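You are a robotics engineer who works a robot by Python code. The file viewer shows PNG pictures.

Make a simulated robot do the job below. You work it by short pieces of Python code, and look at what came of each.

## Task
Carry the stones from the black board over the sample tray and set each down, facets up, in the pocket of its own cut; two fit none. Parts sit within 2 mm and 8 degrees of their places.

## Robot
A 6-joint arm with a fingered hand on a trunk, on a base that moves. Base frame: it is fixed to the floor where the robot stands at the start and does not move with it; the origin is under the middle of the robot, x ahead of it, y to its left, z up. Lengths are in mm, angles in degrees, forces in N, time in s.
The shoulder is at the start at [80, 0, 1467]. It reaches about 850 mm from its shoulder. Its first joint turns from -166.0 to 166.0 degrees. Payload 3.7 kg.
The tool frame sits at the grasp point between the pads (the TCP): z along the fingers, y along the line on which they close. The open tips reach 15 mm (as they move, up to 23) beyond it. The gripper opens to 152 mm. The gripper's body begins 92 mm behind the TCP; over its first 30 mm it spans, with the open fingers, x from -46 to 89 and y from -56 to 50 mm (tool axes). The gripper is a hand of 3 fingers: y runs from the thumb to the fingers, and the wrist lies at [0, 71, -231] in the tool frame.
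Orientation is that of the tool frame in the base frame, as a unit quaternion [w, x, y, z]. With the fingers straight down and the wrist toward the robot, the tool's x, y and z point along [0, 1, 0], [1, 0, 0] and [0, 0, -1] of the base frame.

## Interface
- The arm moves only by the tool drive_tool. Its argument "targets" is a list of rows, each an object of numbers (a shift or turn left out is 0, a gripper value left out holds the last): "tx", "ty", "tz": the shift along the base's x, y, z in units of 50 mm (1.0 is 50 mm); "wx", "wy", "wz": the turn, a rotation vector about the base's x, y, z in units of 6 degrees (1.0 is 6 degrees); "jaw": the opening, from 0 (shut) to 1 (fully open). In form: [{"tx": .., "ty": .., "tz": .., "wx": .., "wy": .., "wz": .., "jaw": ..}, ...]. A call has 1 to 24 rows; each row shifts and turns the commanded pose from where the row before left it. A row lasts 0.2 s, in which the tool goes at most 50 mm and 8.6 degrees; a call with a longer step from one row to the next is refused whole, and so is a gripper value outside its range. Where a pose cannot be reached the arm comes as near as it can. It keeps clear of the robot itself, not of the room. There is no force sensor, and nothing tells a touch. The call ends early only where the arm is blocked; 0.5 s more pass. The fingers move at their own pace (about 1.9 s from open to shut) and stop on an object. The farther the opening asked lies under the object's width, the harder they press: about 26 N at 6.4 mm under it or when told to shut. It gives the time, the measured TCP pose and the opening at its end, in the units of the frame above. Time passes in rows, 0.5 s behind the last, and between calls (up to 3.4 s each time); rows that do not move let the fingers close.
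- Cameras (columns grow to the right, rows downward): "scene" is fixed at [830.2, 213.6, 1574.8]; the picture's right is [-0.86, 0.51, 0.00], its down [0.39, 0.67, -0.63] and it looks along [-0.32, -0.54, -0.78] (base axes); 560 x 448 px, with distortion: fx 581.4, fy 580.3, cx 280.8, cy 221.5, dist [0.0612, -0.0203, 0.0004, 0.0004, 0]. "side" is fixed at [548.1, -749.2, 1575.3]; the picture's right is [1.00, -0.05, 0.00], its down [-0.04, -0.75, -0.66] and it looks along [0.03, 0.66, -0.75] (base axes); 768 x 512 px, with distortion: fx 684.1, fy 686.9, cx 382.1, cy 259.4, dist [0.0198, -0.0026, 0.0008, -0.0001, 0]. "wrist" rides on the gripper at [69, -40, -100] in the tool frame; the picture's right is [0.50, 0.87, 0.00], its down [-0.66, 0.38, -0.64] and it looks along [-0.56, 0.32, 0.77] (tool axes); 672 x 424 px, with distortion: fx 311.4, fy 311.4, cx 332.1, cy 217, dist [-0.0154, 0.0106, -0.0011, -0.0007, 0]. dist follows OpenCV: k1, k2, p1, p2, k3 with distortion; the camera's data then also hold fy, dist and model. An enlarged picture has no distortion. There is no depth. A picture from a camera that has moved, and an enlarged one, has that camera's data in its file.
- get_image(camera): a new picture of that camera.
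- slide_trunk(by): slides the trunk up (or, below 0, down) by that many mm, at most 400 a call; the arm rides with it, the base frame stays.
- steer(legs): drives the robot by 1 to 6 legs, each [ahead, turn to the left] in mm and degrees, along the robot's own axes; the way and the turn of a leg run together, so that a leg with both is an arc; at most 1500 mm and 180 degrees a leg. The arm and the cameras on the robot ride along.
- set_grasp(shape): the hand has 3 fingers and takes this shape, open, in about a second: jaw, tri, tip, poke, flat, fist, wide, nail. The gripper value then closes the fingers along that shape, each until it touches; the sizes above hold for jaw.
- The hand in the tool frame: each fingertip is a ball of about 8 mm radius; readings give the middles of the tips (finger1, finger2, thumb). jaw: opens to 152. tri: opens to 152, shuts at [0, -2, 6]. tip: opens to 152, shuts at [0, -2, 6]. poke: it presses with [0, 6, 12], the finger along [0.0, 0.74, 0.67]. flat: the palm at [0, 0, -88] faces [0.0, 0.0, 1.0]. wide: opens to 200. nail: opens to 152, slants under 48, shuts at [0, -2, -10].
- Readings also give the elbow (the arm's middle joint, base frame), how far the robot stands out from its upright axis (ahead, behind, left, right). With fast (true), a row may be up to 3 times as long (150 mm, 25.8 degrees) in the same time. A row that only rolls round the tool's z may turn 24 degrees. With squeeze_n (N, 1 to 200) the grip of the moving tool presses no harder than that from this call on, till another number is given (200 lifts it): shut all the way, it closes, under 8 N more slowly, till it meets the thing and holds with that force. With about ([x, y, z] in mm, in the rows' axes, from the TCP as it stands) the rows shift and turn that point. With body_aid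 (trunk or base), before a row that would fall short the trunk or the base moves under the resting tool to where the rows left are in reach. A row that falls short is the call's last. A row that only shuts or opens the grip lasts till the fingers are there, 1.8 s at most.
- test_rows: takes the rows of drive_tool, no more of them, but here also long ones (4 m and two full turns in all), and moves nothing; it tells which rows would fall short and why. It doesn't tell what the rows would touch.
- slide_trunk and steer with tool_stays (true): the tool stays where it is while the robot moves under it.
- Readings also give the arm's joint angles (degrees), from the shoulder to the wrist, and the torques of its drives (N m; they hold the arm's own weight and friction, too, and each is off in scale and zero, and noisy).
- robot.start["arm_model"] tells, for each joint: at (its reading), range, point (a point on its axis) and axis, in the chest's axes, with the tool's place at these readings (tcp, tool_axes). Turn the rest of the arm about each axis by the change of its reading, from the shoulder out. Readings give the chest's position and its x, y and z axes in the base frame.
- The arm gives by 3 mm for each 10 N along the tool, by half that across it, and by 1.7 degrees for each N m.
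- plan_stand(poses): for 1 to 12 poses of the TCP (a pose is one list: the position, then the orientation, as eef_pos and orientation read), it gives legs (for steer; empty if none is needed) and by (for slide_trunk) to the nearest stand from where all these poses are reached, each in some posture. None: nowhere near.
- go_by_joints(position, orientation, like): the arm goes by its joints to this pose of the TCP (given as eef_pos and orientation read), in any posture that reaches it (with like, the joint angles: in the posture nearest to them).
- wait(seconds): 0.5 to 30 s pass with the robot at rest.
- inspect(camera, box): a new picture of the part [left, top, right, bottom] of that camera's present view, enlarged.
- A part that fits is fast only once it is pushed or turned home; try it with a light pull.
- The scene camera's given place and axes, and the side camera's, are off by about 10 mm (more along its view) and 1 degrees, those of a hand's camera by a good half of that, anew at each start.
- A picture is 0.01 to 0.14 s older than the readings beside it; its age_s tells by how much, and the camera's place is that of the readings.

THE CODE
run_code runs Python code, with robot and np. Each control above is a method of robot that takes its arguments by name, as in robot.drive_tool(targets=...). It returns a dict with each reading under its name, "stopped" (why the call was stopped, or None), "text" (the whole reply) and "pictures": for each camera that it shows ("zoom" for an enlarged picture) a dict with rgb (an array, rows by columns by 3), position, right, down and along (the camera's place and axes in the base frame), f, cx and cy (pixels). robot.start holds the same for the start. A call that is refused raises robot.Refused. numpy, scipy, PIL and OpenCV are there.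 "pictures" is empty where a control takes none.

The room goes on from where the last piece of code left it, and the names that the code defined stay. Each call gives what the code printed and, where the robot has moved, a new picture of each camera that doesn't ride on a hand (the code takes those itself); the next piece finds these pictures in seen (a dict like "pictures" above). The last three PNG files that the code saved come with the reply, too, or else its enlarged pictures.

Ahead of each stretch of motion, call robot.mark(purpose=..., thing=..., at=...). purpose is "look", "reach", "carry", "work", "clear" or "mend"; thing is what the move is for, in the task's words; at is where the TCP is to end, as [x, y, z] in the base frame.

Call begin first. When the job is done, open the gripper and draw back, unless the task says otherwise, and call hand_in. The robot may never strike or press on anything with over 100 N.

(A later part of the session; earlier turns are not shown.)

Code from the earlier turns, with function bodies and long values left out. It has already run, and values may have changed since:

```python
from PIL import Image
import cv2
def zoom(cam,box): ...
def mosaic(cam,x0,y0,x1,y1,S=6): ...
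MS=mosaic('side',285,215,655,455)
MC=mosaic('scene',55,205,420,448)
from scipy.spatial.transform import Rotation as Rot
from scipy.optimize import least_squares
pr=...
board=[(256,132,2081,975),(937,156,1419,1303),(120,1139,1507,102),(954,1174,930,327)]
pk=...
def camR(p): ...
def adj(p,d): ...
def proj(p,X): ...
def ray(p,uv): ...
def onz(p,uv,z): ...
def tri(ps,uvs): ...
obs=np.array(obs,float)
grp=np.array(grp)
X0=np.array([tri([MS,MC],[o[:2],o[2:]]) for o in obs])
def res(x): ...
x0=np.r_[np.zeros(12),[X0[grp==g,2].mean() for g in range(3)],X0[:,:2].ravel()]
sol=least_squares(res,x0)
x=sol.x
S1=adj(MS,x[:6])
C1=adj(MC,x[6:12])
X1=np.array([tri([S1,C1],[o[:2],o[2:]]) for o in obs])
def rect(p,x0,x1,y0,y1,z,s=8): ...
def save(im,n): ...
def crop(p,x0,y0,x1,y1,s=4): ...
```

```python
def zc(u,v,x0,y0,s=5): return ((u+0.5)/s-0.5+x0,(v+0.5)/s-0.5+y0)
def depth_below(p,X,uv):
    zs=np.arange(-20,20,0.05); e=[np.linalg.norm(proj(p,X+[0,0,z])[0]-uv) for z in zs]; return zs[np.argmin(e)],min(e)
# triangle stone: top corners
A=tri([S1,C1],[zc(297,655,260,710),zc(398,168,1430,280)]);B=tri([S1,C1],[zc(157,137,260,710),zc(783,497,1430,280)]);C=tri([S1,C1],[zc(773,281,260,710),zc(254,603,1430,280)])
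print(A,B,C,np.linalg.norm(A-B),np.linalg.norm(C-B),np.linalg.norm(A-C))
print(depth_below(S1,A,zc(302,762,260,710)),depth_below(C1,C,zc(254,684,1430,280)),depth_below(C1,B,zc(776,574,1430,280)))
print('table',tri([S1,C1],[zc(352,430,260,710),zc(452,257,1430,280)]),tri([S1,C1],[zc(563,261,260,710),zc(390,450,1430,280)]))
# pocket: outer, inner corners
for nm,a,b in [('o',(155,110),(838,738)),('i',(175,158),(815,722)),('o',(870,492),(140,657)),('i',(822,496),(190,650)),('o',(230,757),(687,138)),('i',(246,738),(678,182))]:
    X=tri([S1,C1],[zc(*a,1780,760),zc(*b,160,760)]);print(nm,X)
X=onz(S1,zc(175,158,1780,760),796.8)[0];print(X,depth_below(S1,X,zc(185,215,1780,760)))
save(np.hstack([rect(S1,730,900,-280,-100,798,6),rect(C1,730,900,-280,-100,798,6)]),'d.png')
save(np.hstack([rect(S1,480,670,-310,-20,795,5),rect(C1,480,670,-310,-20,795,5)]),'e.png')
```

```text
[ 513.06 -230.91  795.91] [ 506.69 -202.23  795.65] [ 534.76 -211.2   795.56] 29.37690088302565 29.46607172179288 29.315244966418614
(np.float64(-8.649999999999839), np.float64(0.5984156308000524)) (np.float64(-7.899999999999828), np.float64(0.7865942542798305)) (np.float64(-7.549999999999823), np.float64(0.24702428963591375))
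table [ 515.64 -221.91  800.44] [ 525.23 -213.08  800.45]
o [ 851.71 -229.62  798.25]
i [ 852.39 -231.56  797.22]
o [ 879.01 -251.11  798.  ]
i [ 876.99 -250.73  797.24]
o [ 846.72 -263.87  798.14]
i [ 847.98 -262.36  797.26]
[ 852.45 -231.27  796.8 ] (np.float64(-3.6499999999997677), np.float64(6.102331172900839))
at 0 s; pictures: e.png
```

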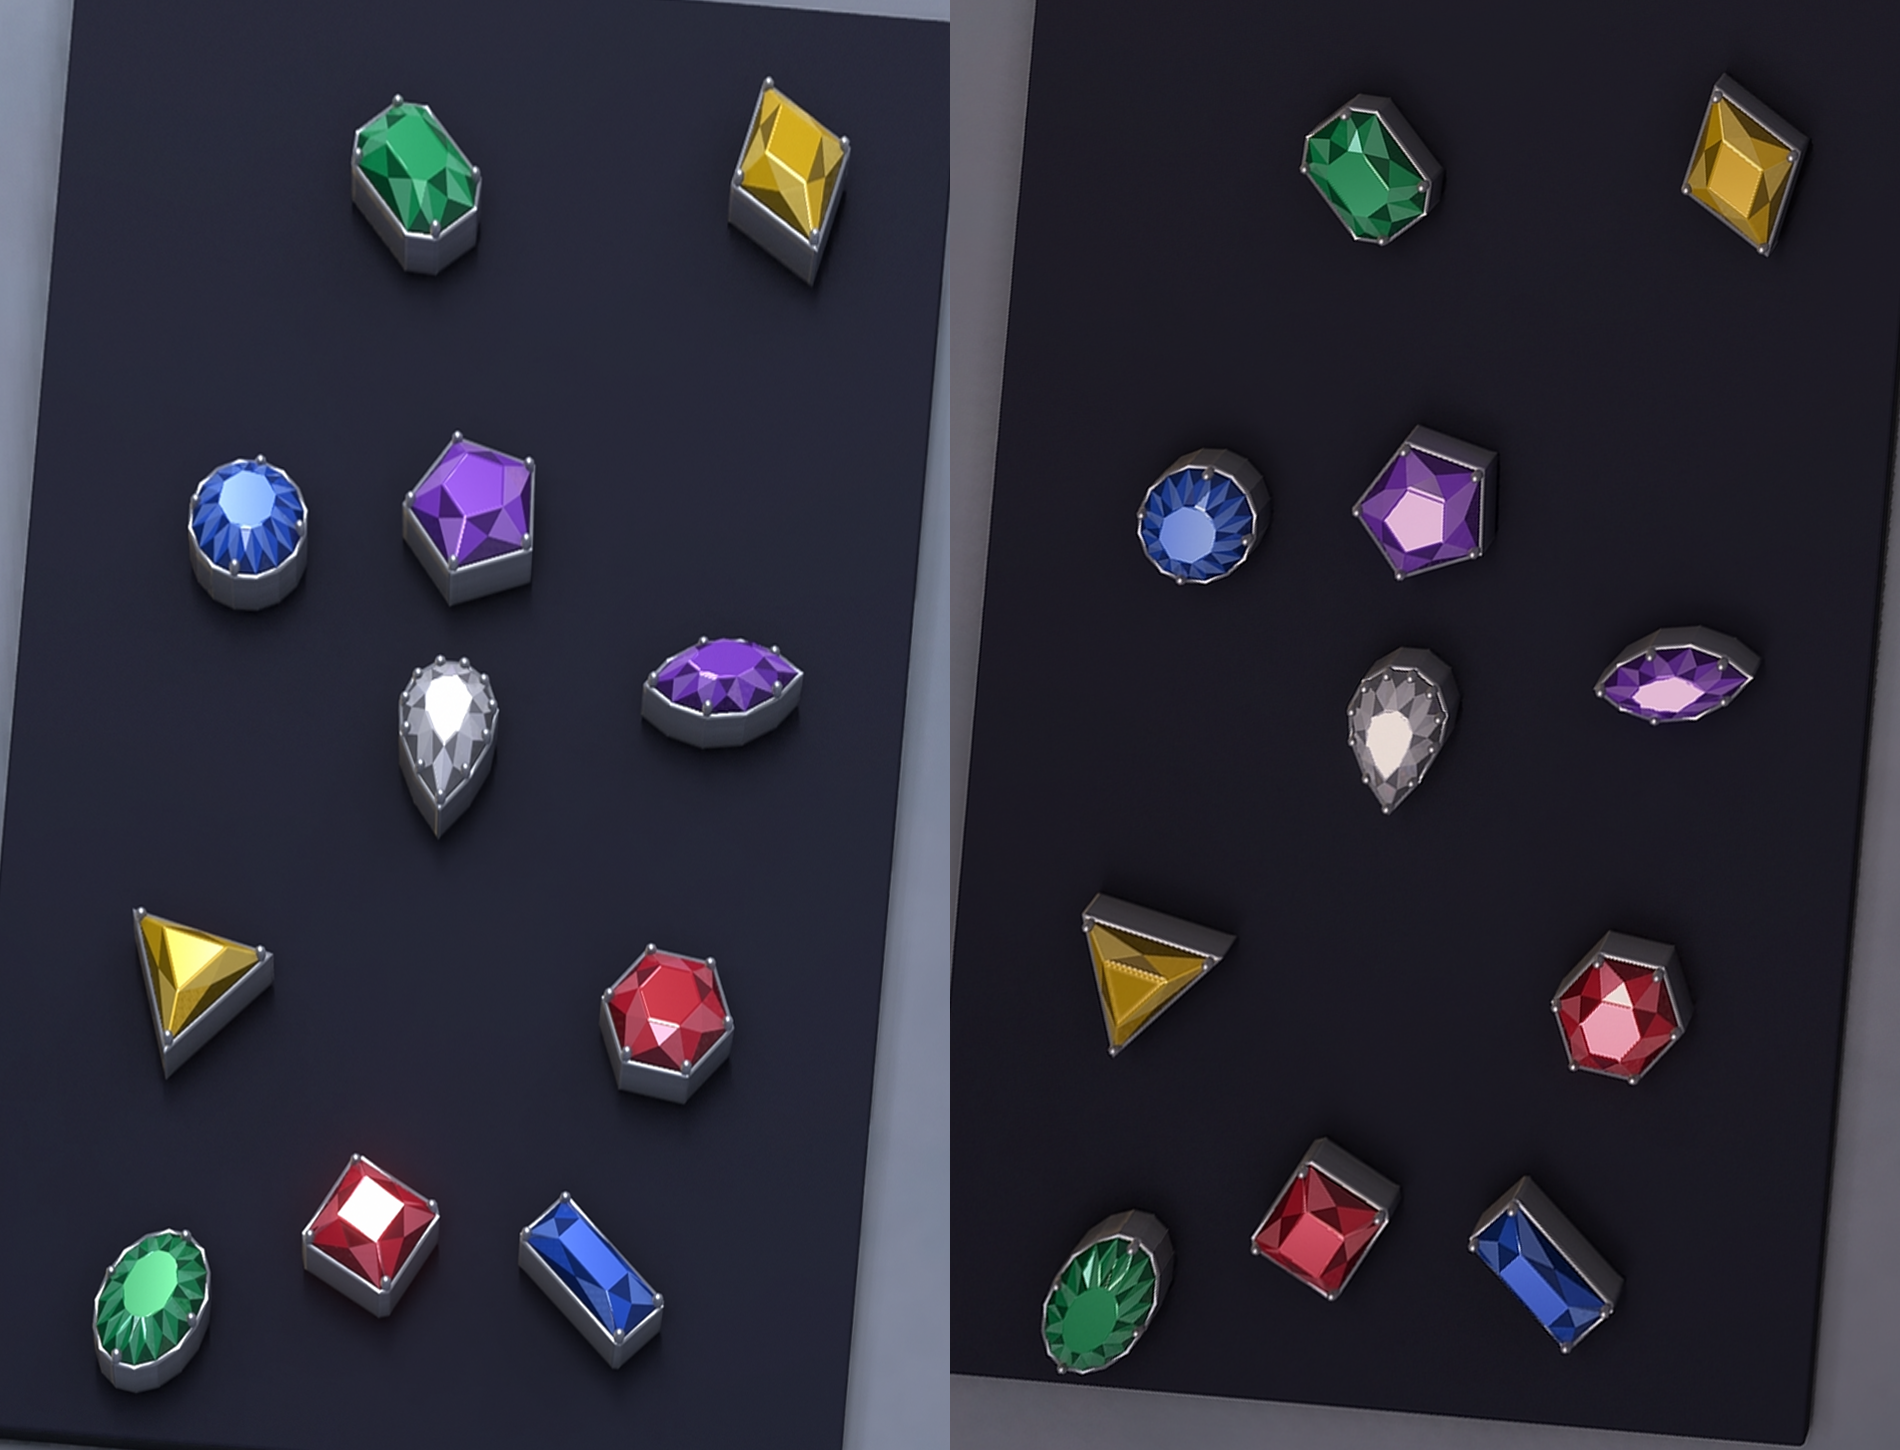

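```python
zf1=zoom('scene',[295,0,420,100]); zf2=zoom('side',[0,310,192,512]); 
save(zf1['rgb'],'a.png');save(zf2['rgb'],'b.png')
zf3=zoom('wrist',[290,270,380,400]);save(zf3['rgb'],'c.png')
```

```text
at 0 s; pictures: a.png, b.png, c.png
```

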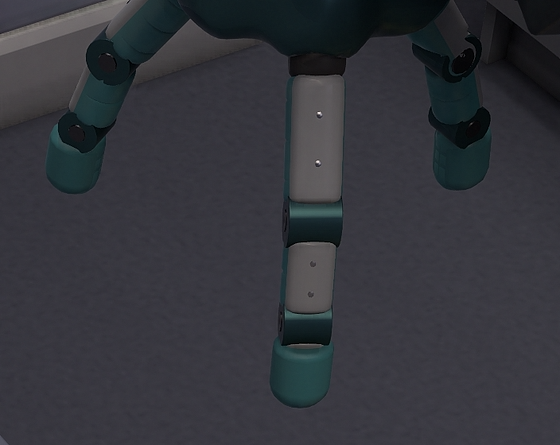

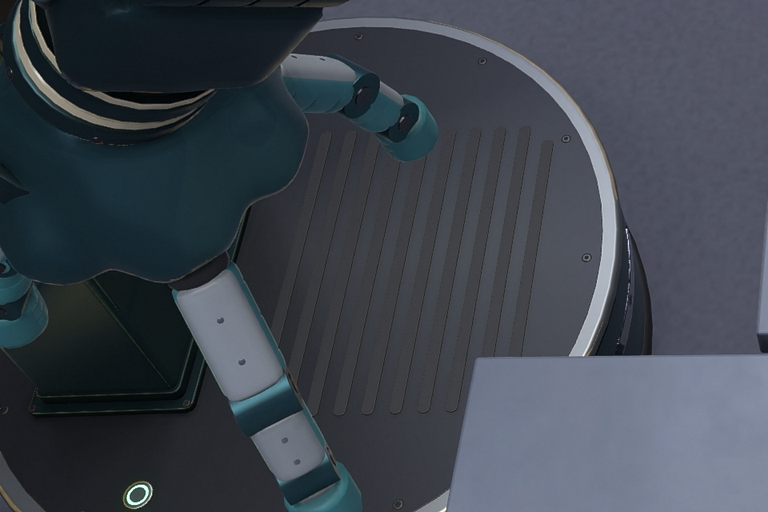

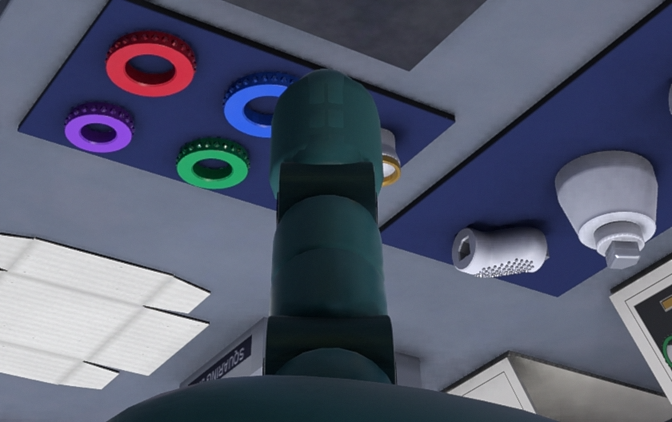

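View /workdir/runs/start0/d.png

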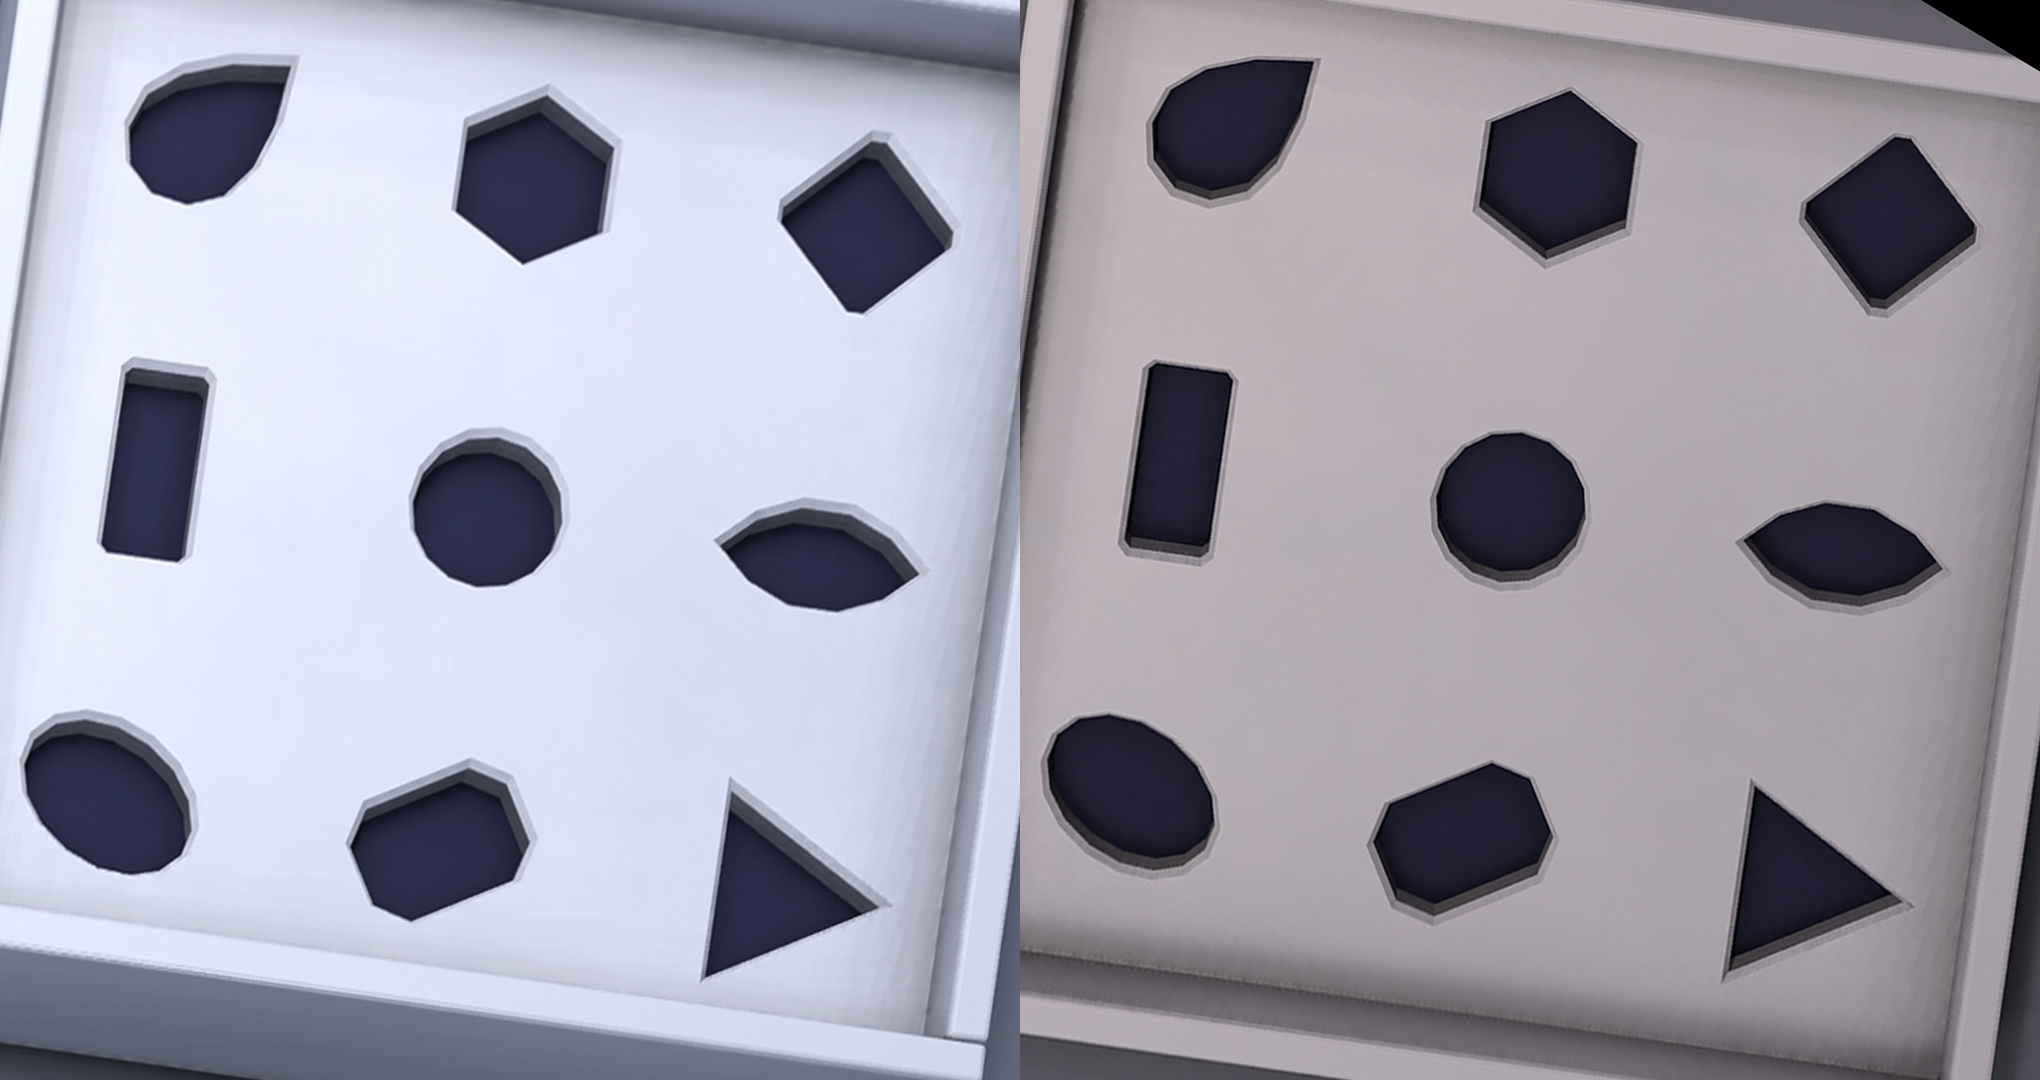

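```python
from scipy import ndimage as ndi
ZT=798.1
pc0={'pear':(205,130),'hex':(537,175),'square':(868,223),'bag':(157,460),'round':(490,508),'marq':(822,555),'oval':(110,792),'emer':(442,840),'tri':(775,888)}
pc0={k:np.array([730+u/6,-100-v/6]) for k,(u,v) in pc0.items()}
tiles=[];PC={}
for k,c in pc0.items():
    row=[]
    for nm,p in (('s',S1),('c',C1)):
        im=rect(p,c[0]-22,c[0]+22,c[1]-22,c[1]+22,ZT,10); g=cv2.GaussianBlur(im.astype(np.float32).mean(2),(0,0),1.2)
        dark=g<0.7*np.median(g[g>np.percentile(g,50)]); lab,_=ndi.label(dark); m=lab==lab[220,220]
        dt=ndi.distance_transform_edt(~m); ring=(dt>28)&(dt<45)
        yy,xx=np.mgrid[:440,:440]; Am=np.stack([np.ones_like(xx),xx,yy],-1).astype(float)
        co=np.linalg.lstsq(Am[ring],g[ring],rcond=None)[0]; n=g/(Am@co)
        lab,_=ndi.label((n<0.93)&(dt<40)); m=ndi.binary_fill_holes(lab==lab[220,220])
        ct=max(cv2.findContours(m.astype(np.uint8),cv2.RETR_EXTERNAL,cv2.CHAIN_APPROX_NONE)[0],key=len)[:,0]
        P=np.c_[c[0]-22+(ct[:,0]+.5)/10,c[1]+22-(ct[:,1]+.5)/10]; PC[k,nm]=P
        M=cv2.moments(m.astype(np.uint8)); cen=np.array([c[0]-22+(M['m10']/M['m00']+.5)/10,c[1]+22-(M['m01']/M['m00']+.5)/10])
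        th=-0.5*np.degrees(np.arctan2(2*M['mu11'],M['mu20']-M['mu02']))
        print(k,nm,cen,round(M['m00']/100,1),round(th,1))
        o=im.copy();o[ct[:,1],ct[:,0]]=(255,0,0);row.append(o)
    tiles.append(row[1])
save(np.vstack([np.hstack(tiles[i*3:i*3+3]) for i in range(3)]),'a.png')
sc0={'emer':(415,168),'round':(248,518),'pear':(447,722),'marq':(722,680),'tri':(192,968),'hex':(667,1013),'square':(371,1227),'bag':(591,1272),'oval':(153,1300),'penta':(472,507),'rhomb':(790,165)}
sc0={k:np.array([480+u/5,-20-v/5]) for k,(u,v) in sc0.items()}
ZB=795.6
ks=list(pc0)
for nm,p,fn in (('s',S1,'b.png'),('c',C1,'c.png')):
    t=[rect(p,sc0[k][0]-20,sc0[k][0]+20,sc0[k][1]-20,sc0[k][1]+20,ZB,12) for k in ks]
    im=np.vstack([np.hstack(t[i*3:i*3+3]) for i in range(3)]); save(255*(im/255.)**0.7,fn)
```

```text
pear s [ 764.65 -120.87] 540.5 37.1
pear c [ 764.86 -121.21] 540.5 37.1
hex s [ 819.37 -129.23] 617.4 72.1
hex c [ 819.64 -129.59] 619.2 -82.0
square s [ 874.19 -137.46] 536.7 -66.9
square c [ 874.84 -137.66] 558.0 -77.4
bag s [ 756.08 -176.78] 534.1 81.9
bag c [ 756.34 -177.12] 534.7 81.8
round s [ 811.43 -184.65] 564.3 51.6
round c [ 811.72 -185.  ] 568.3 45.2
marq s [ 866.8  -192.62] 461.9 -8.0
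marq c [ 867.01 -192.91] 459.6 -8.1
oval s [ 748.16 -232.19] 618.1 -38.0
oval c [ 748.36 -232.59] 619.8 -37.8
emer s [ 803.56 -240.11] 609.0 22.1
emer c [ 803.76 -240.41] 612.3 22.3
tri s [ 858.93 -247.99] 524.0 -28.7
tri c [ 859.09 -248.  ] 510.2 8.5
Traceback (most recent call last):
  File "code8", line 30, in <module>
    im=np.vstack([np.hstack(t[i*3:i*3+3]) for i in range(3)]); save(255*(im/255.)**0.7,fn)
                  ~~~~~~~~~^^^^^^^^^^^^^^
ValueError: all the input array dimensions except for the concatenation axis must match exactly, but along dimension 0, the array at index 0 has size 480 and the array at index 1 has size 479
at 0 s; pictures: a.png
```

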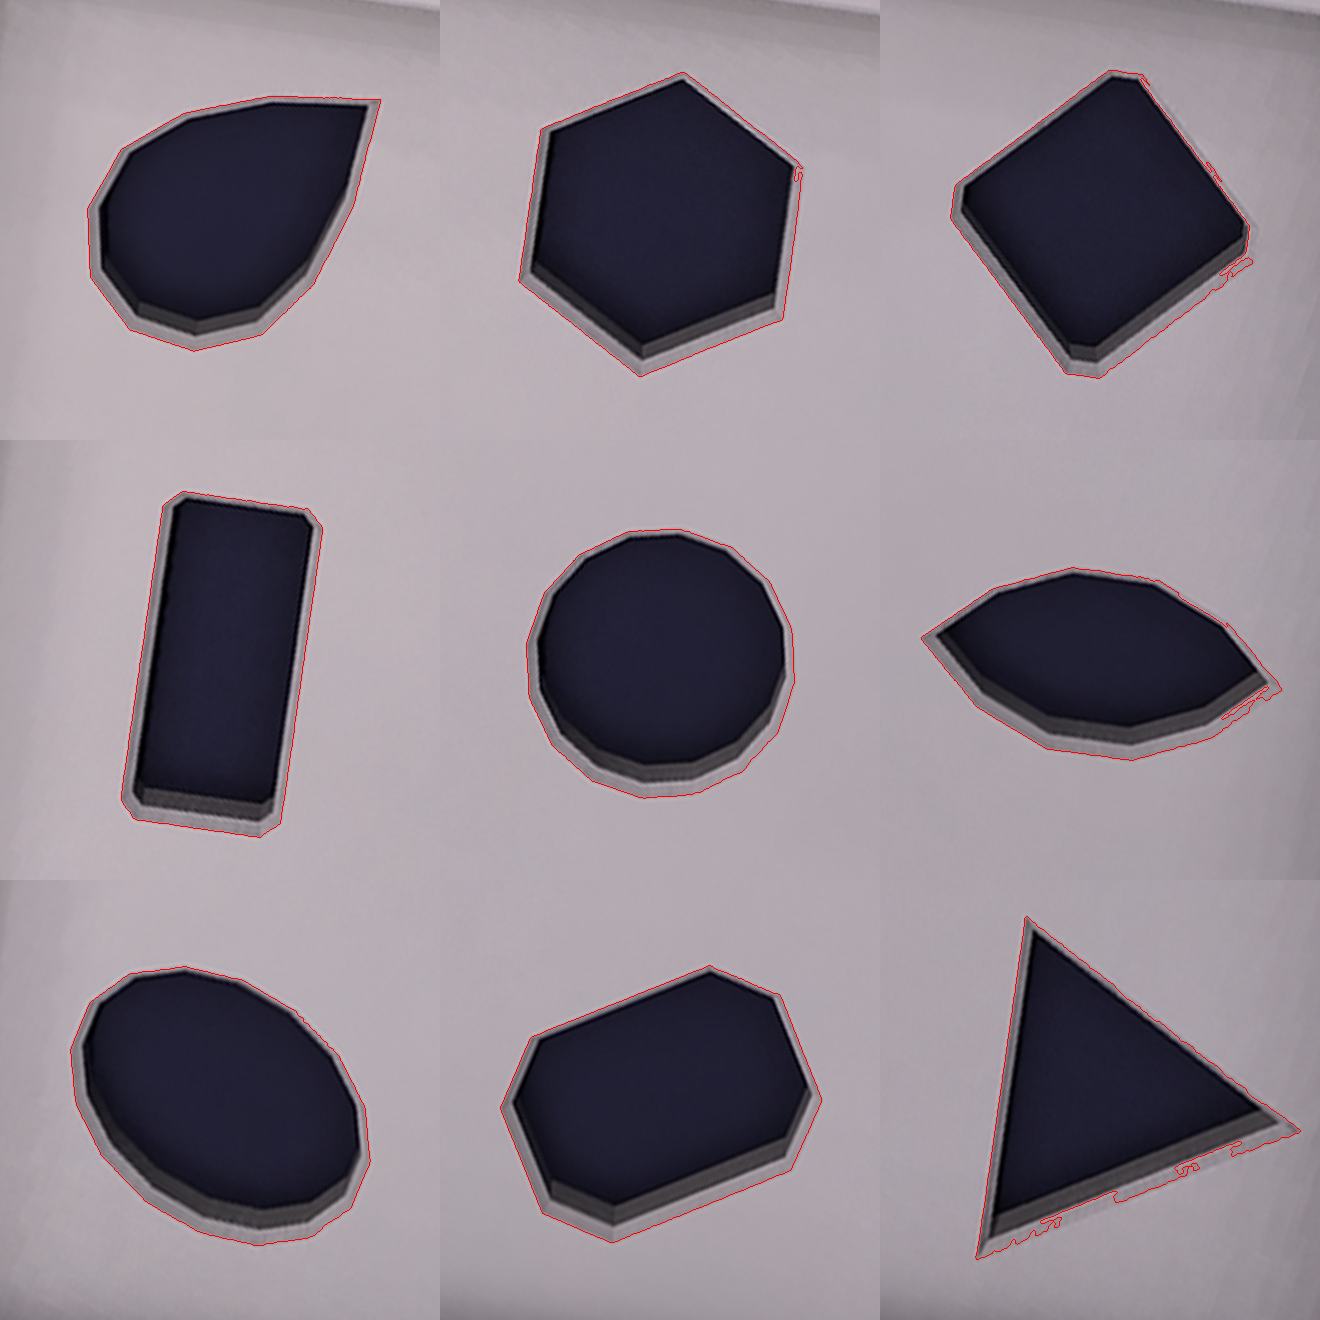

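```python
def rect(p,x0,x1,y0,y1,z,s=8):
    xs=x0+(np.arange(int(round((x1-x0)*s)))+0.5)/s; ys=y1-(np.arange(int(round((y1-y0)*s)))+0.5)/s
    XX,YY=np.meshgrid(xs,ys); uv=proj(p,np.c_[XX.ravel(),YY.ravel(),np.full(XX.size,z)]).astype(np.float32)
    return cv2.remap(p['rgb'],uv[:,0].reshape(XX.shape),uv[:,1].reshape(XX.shape),cv2.INTER_CUBIC)
for nm,p,fn in (('s',S1,'b.png'),('c',C1,'c.png')):
    t=[rect(p,sc0[k][0]-20,sc0[k][0]+20,sc0[k][1]-20,sc0[k][1]+20,ZB,12) for k in ks]
    im=np.vstack([np.hstack(t[i*3:i*3+3]) for i in range(3)]); save(255*(im/255.)**0.7,fn)
```

```text
at 0 s; pictures: b.png, c.png
```

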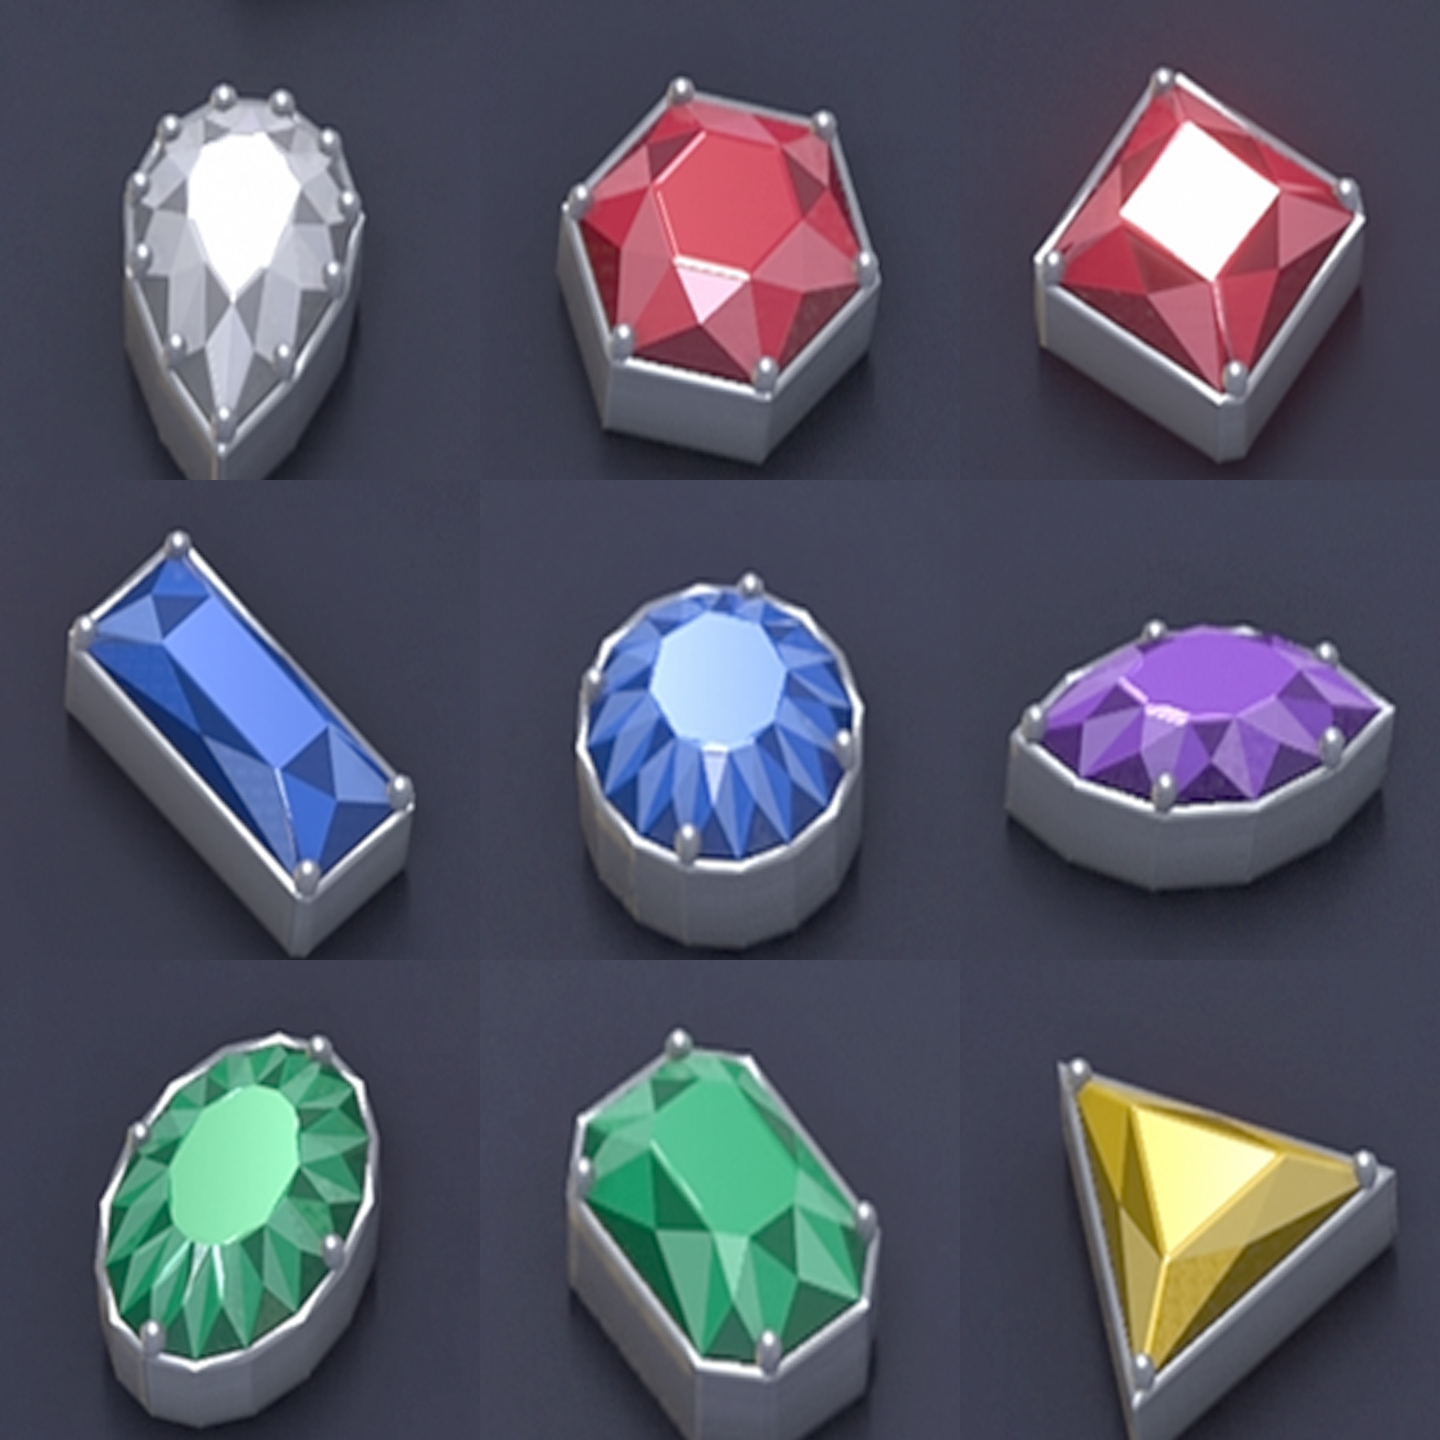

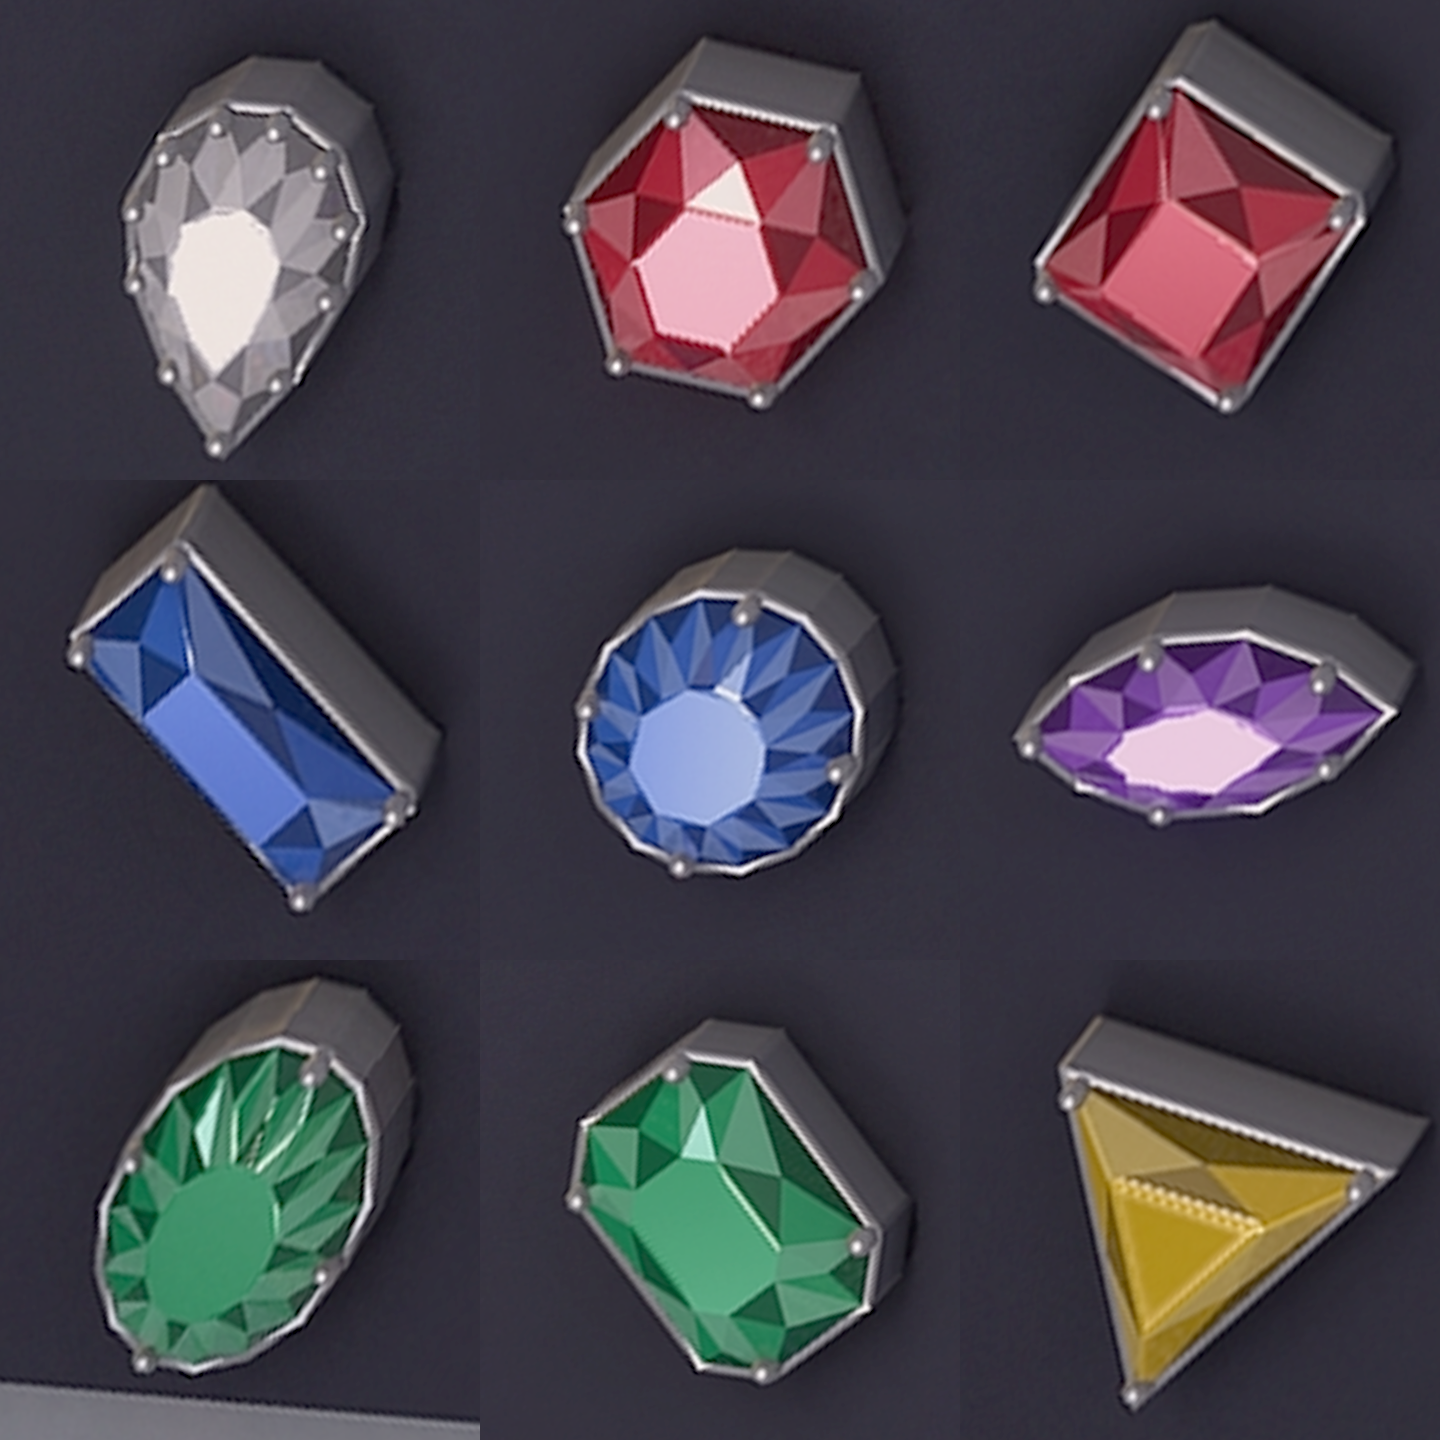

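```python
P0=robot.start['pictures']
S0=adj(P0['side'],x[:6]);C0=adj(P0['scene'],x[6:12]);W0=P0['wrist']
print('t2 corner',tri([S0,C0],[(180,451),(358,175)]))
print('t1 corner',tri([S0,C0],[(290,440),(302,204)]))
print('led',tri([S0,C0],[(46,506),(498,291)]))
print('t1 edge',onz(S0,[(290,440),(308,200),(324,0)],783))
led=tri([S0,C0],[(46,506),(498,291)])
print('disc',onz(S0,[(150,318),(200,340),(228,375),(236,410),(230,445)],led[2]),onz(C0,[(490,274),(440,298),(419,345)],led[2]))
z=zoom('wrist',[340,0,672,210]);save(255*(z['rgb']/255.)**0.6,'a.png')
z=zoom('scene',[270,140,560,448]);save(255*(z['rgb']/255.)**0.6,'b.png')
z=zoom('side',[0,200,400,512]);save(255*(z['rgb']/255.)**0.6,'c.png')
def quat(yaw):  # yaw: direction of tool y in base; z down
    a=np.radians(yaw); y=np.array([np.cos(a),np.sin(a),0]); zt=np.array([0,0,-1.]); xx=np.cross(y,zt)
    q=Rot.from_matrix(np.c_[xx,y,zt]).as_quat(); return [q[3],q[0],q[1],q[2]]
for yaw in (0,-90,90,-140,140):
    print(yaw,robot.plan_stand(poses=[[875,-137,800]+quat(yaw),[859,-248,800]+quat(yaw),[510,-280,790]+quat(yaw),[563,-55,790]+quat(yaw)])['text'])
```

```text
t2 corner [ 318.47 -350.95  775.82]
t1 corner [ 451.55 -342.45  779.39]
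led [ -78.88 -189.7   252.5 ]
t1 edge [[ 452.77 -344.63  783.  ]
 [ 461.75   87.52  783.  ]
 [ 478.58  754.33  783.  ]]
disc [[ 39.64 256.43 252.5 ]
 [167.12 187.85 252.5 ]
 [242.43  90.33 252.5 ]
 [269.16   1.98 252.5 ]
 [265.02 -78.63 252.5 ]] [[-100.91 -239.7   252.5 ]
 [  63.39 -250.45  252.5 ]
 [ 196.98 -173.79  252.5 ]]
0 legs: None
by: None
-90 legs: None
by: None
90 legs: [[450.0, 0.0], [0.0, -15.0]]
by: -100.0
-140 legs: None
by: None
140 legs: [[0.0, 9.5], [456.2, 0.0], [0.0, -9.5]]
by: -100.0
at 0 s; pictures: scene, side, a.png, b.png, c.png
```

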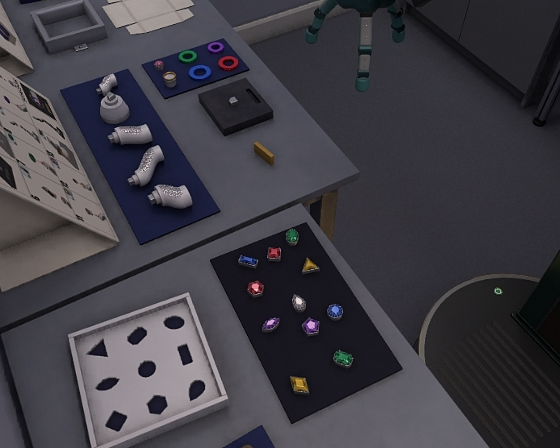

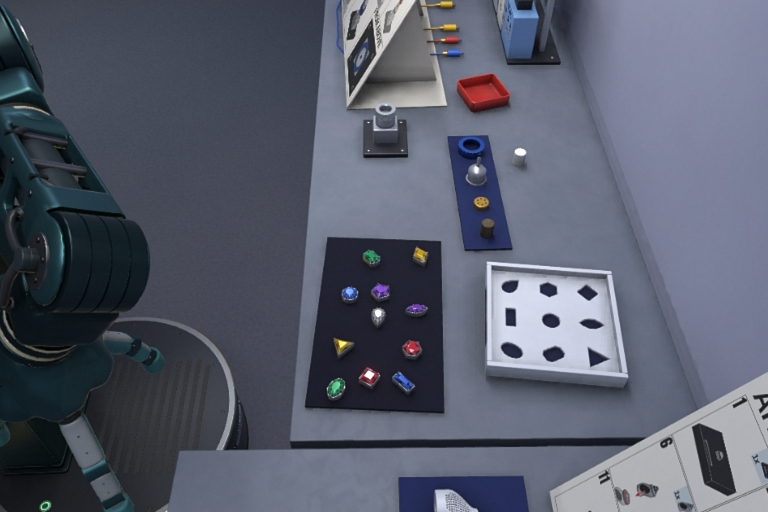

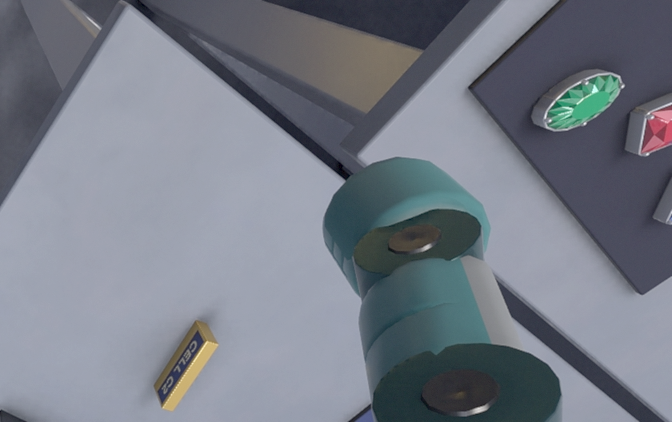

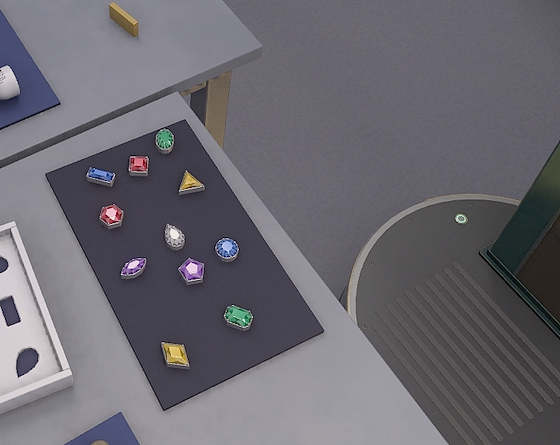

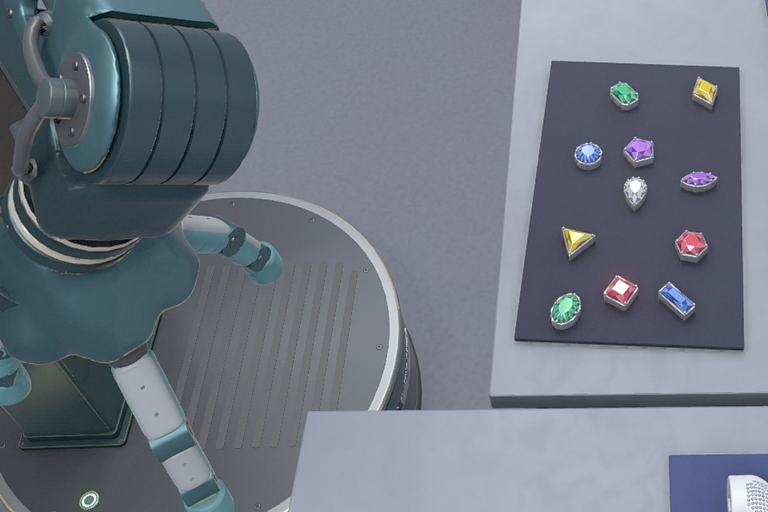

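```python
AM=robot.start['arm_model']; aP=np.array(AM['point']);aA=np.array(AM['axis']);aQ=np.array(AM['at']);aR=np.array(AM['range'])
JJ=[0,1,3,4,5,6]
def fk(q,pts=False):
    R=np.eye(3);t=np.zeros(3);out=[]
    for j in JJ:
        out.append(R@aP[j]+t)
        Rj=Rot.from_rotvec(aA[j]/np.linalg.norm(aA[j])*np.radians(q[j]-aQ[j])).as_matrix()
        t=R@(aP[j]-Rj@aP[j])+t;R=R@Rj
    p=R@np.array(AM['tcp'])+t;Rt=R@np.array(AM['tool_axes']).T
    return (p,Rt,out) if pts else (p,Rt)
def Ryaw(yaw):
    a=np.radians(yaw); y=np.array([np.cos(a),np.sin(a),0]); zt=np.array([0,0,-1.]); return np.c_[np.cross(y,zt),y,zt]
def ik(p,R,q0):
    def f(v):
        q=np.array(q0,float);q[JJ]=v;pp,RR=fk(q);return np.r_[pp-p,200*Rot.from_matrix(RR@R.T).as_rotvec()]
    s=least_squares(f,np.array(q0,float)[JJ]);q=np.array(q0,float);q[JJ]=s.x;return q,np.linalg.norm(s.fun)
# scan: radial distance, drop, relative yaw
for drop in (330,430,530):
  for rad in (250,450,600,630):
    q=aQ.copy();q,e=ik(np.array([80+min(rad,450),0,-drop]),Ryaw(57),np.array([0,42,0,52,-36,-113,-66.]))
    line=[]
    for yaw in (60,90,120,140,160):
        q2,e=ik(np.array([80+rad,0,-drop]),Ryaw(yaw),q)
        if e<1:q=q2
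        line.append(str(np.round(q2[[1,3,4,5,6]]).astype(int))+('' if e<1 else 'X'))
    print(drop,rad,*line)
# rim
for a,b in [((1212,280),(1043,1156)),((1211,874),(803,524)),((2055,966),(89,773)),((1237,301),(1003,1138)),((1241,870),(786,552)),((2020,938),(122,788))]:
    print('rim',tri([S1,C1],[a,b]))
print(onz(S1,[(1240,331),(1921,383)],798.1),onz(C1,[(784,578),(135,806)],798.1))
```

```text
330 250 [  18  134  -92 -151 -133] [  14  141  -75 -140 -141] [  10  148  -55 -131 -152] [   8  153  -39 -126 -160] [   6  156  -21 -123 -170]
330 450 [  43   84  -53 -140  -91] [  38   94  -52 -126 -115] [  33  104  -41 -114 -136] [  30  109  -29 -107 -151] [  29  113  -15 -104 -165]
330 600 [  75   13  -33 -106  -59]X [ 75  13 -40 -92 -83]X [  58   50  -36  -90 -120] [  53   61  -27  -84 -140] [  51   67  -14  -80 -160]
330 630 [  75   13  -33 -102  -58]X [ 75  13 -40 -88 -82]X [  72   21  -37  -76 -110] [  61   44  -28  -76 -136] [  57   53  -15  -73 -158]
430 250 [   5  124  -56 -145  -90] [   0  130  -53 -129 -109] [  -6  136  -42 -112 -127] [  -9  140  -32 -102 -142] [ -12  142  -17  -93 -159]
430 450 [  36   73  -41 -128  -74] [  30   84  -44 -114 -100] [  25   95  -37  -99 -125] [  21  100  -28  -91 -142] [  19  103  -15  -85 -160]
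430 600 [ 66  13 -32 -95 -53]X [ 65  13 -40 -82 -76]X [  58   29  -38  -72 -107] [  50   46  -29  -68 -131] [  46   54  -16  -63 -155]
430 630 [ 67  13 -32 -91 -52]X [ 66  13 -40 -78 -75]X [  65   13  -40  -63 -100]X [  65   13  -34  -52 -120]X [  56   33  -18  -53 -151]
530 250 [  -1  107  -38 -129  -67] [  -6  113  -42 -113  -89] [ -12  119  -39  -94 -111] [ -16  122  -31  -81 -129] [ -19  124  -18  -70 -152]
530 450 [  36   52  -33 -111  -59] [ 28  66 -40 -99 -86] [  21   78  -37  -83 -112] [  17   84  -29  -73 -132] [  15   87  -16  -66 -155]
530 600 [ 57  13 -32 -83 -47]X [ 56  13 -41 -70 -68]X [ 55  13 -45 -54 -92]X [  55   13  -41  -43 -111]X [  55   13  -27  -33 -139]X
530 630 [ 58  13 -32 -79 -46]X [ 57  13 -42 -66 -68]X [ 56  13 -45 -51 -90]X [  55   13  -42  -39 -110]X [  55   13  -28  -29 -138]X
rim [734.5  -82.29 808.71]
rim [ 709.18 -258.73  813.07]
rim [ 888.57 -286.71  809.44]
rim [739.95 -90.25 809.52]
rim [ 716.28 -255.65  809.66]
rim [ 883.11 -279.06  808.87]
[[ 741.94  -90.22  798.1 ]
 [ 907.22 -113.4   798.1 ]] [[ 718.4  -255.97  798.1 ]
 [ 882.65 -279.55  798.1 ]]
at 0 s; pictures: none, as the robot has not moved
```

```python
# analytic IK (spherical wrist), chest frame
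p0,R0,pts0=fk(aQ,True)
Wt=R0.T@(aP[5]-p0); A7=R0.T@aA[6]; print('wrist in tool',Wt,'j7 axis',A7)
qz=aQ.copy();qz[0]=0
tab=[]
def wr(q2,q4):
    q=qz.copy();q[1]=q2;q[3]=q4;p,R,pt=fk(q,True);w=p+R@Wt;f=pt[4]-pt[3];return w,f/np.linalg.norm(f)
w0,f0=wr(0,0);print(w0,f0)
q=qz.copy();q[1]=0;q[3]=0;e0=fk(q,True)[2][2];print(e0)
U=(e0-[80,0,0])[[0,2]];V=(w0-e0)[[0,2]];L1=np.linalg.norm(U);L2=np.linalg.norm(V);aU=np.arctan2(U[1],U[0]);aV=np.arctan2(V[1],V[0]);aF=np.arctan2(f0[2],f0[0]);print(L1,L2,np.degrees([aU,aV,aF]))
def quick(rel,yaw):
    # rel: TCP minus shoulder; returns margin info
    R=Ryaw(yaw);w=rel+R@Wt;d=np.hypot(w[0],w[1]);az=np.arctan2(w[1],w[0]);D=np.hypot(d,w[2])
    if D>L1+L2-0.5: return None
    b=np.arccos((D*D-L1*L1-L2*L2)/(2*L1*L2)); a1=np.arctan2(w[2],d)-np.arctan2(L2*np.sin(b),L1+L2*np.cos(b))
    q2=a1-aU;q4=b-(aV-aU);pf=aF+q2+q4
    f=np.array([np.cos(pf)*np.cos(az),np.cos(pf)*np.sin(az),np.sin(pf)]);a7=R@A7
    q6=-np.degrees(np.arccos(f@a7)); n=np.cross(f,a7);n/=np.linalg.norm(n)
    q7=np.degrees(np.arctan2(n@np.cross(a7,R[:,0]),n@R[:,0]))
    return dict(q1=-np.degrees(az),q2=np.degrees(q2),q4=np.degrees(q4),q6=q6,q7=q7,slack=L1+L2-D)
print(quick(np.array(AM['tcp'])-[80,0,0],0))
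print(quick(np.array([450,0,-430.]),140),quick(np.array([450,0,-430.]),160))
```

```text
wrist in tool [   0.03   70.67 -230.58] j7 axis [-0.   -0.64  0.77]
[  79.96    0.06 -602.93] [ 0. -0. -1.]
[ 114.93    0.14 -341.22]
343.0002811906408 264.03513161209787 [-84.16 -97.61 -89.97]
{'q1': np.float64(56.89142108078223), 'q2': np.float64(41.9493168988779), 'q4': np.float64(51.753211349573185), 'q6': np.float64(-113.58766531857268), 'q7': np.float64(65.79625647870843), 'slack': np.float64(33.00343223722825)}
{'q1': np.float64(-6.543244415542118), 'q2': np.float64(21.30613047095992), 'q4': np.float64(99.92248127668327), 'q6': np.float64(-91.11303325657067), 'q7': np.float64(141.63541089078095), 'slack': np.float64(161.47459274875627)} {'q1': np.float64(-3.6015989738003364), 'q2': np.float64(19.158269070764625), 'q4': np.float64(103.41594974186702), 'q6': np.float64(-85.20627572694603), 'q7': np.float64(160.2160109514141), 'slack': np.float64(174.03694654528454)}
at 0 s; pictures: none, as the robot has not moved
```

```python
def okq(s,m=1.5): return s is not None and s['slack']>4 and s['q4']<145 and s['q6']>-115+m and abs(s['q7'])<169 and -64<s['q2']<122
def rng(rad,drop):
    ok=[y for y in range(0,180,2) if okq(quick(np.array([rad,0,-drop*1.]),y))]
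    if not ok: return '   --   '
    return '%3d-%3d%s'%(ok[0],ok[-1],' ' if len(ok)==(ok[-1]-ok[0])//2+1 else '*')
rads=[160,200,240,280,320,360,400,440,480,520,560,600]
print('drop',*['%7d '%r for r in rads])
for drop in range(380,700,30): print(drop,*[rng(r,drop) for r in rads])
```

```text
drop     160      200      240      280      320      360      400      440      480      520      560      600 
380    --       --       --    138-166  132-166  124-166  116-166  108-166   98-166   86-168   74-168  108-170 
410    --       --    126-144  124-168  120-166  114-166  108-166  100-168   90-168   76-168   82-168  114-170 
440    --    118-138  116-170  114-168  110-168  104-168   98-168   92-168   82-168   54-170   90-170  124-170 
470 112-156  110-172  108-170  104-170  102-170   96-168   90-168   84-170   72-170   66-170  100-170  134-172 
500 104-174  102-172  100-172   96-170   92-170   88-170   82-170   74-170   36-170*  78-170  112-172  152-172 
530  96-174   94-172   92-172   88-172   84-170   80-170   72-170   60-170   56-170   92-172  126-172     --   
560  88-174   84-174   82-172   80-172   76-172   70-172   60-172   26-172   74-172  106-172  144-172     --   
590  78-174   76-174   72-172   70-172   64-172   56-172   28-172   56-172   92-172  124-172     --       --   
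620  66-176   64-174   60-174   56-172   48-172   26-172   34-172   78-172  112-172  150-174     --       --   
650  48-176   48-174   44-174   34-174    0-174    0-174   68-174  102-174  136-174     --       --       --   
680  12-176    6-176    0-174    0-174    0-174   58-174   94-174  128-174     --       --       --       --
at 0 s; pictures: none, as the robot has not moved
```

```python
def Rq(q): return Rot.from_quat([q[1],q[2],q[3],q[0]]).as_matrix()
def yaw_of(r): R=Rq(r['orientation']); return np.degrees(np.arctan2(R[1,1],R[0,1]))
def rows_from(poses,jaws=None):
    poses=np.array(poses,float);rows=[]
    for i,d in enumerate(np.diff(poses,axis=0)):
        r=dict(tx=d[0]/50,ty=d[1]/50,tz=d[2]/50,wz=d[3]/6)
        if jaws is not None and jaws[i] is not None: r['jaw']=float(jaws[i])
        rows.append({k:float(v) for k,v in r.items()})
    return rows
def ease(n,a=0.25):
    t=(np.arange(n)+0.5)/n; v=np.minimum(1,np.minimum(t,1-t)/a+0.15); return np.r_[0,np.cumsum(v)/v.sum()]
CMD=np.array([292.0,-434.3,988.1,0.0])
s=ease(13); G=np.array([215,-124,880,82.])
poses=CMD+s[:,None]*(G-CMD)
print(np.abs(np.diff(poses,axis=0)).max(0))
for p in poses: 
    q=quick(p[:3]-[80,0,1466.5],p[3]);print(p,round(q['q6']),round(q['q7']),round(q['q2']),round(q['q4']))
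print(robot.test_rows(targets=rows_from(poses))['text'])
```

```text
[ 7.22 29.08 10.13  7.69]
[ 292.  -434.3  988.1    0. ] -114 66 42 52
[ 289.81 -425.46  985.02    2.34] -114 69 39 56
[ 285.39 -407.68  978.83    7.04] -114 74 34 65
[ 278.76 -380.94  969.51   14.1 ] -113 81 27 75
[ 271.54 -351.86  959.38   21.79] -111 87 21 84
[ 264.33 -322.78  949.25   29.47] -109 92 14 91
[ 257.11 -293.69  939.12   37.16] -106 96 8 98
[ 249.89 -264.61  928.98   44.84] -102 99 2 103
[ 242.67 -235.52  918.85   52.53] -98 101 -4 107
[ 235.46 -206.44  908.72   60.21] -94 103 -10 111
[ 228.24 -177.36  898.59   67.9 ] -89 103 -15 113
[ 221.61 -150.62  889.27   74.96] -86 102 -20 115
[ 217.19 -132.84  883.08   79.66] -84 101 -23 115
[ 215. -124.  880.   82.] -83 100 -24 115
would fall short: row 12, 13 (row 12: the arm would meet the robot's body; short by 7.0 mm and 2.0 degrees; the last pose is in reach with the trunk moved by -150.0 mm; with body_aid the robot looks for a place from which the rows are in reach)
fingertips at the last pose, as now bent (base frame): [[149.0, -72.0, 874.0], [293.0, -92.0, 874.0], [204.0, -207.0, 874.0]]
at 0 s; pictures: scene, side
```

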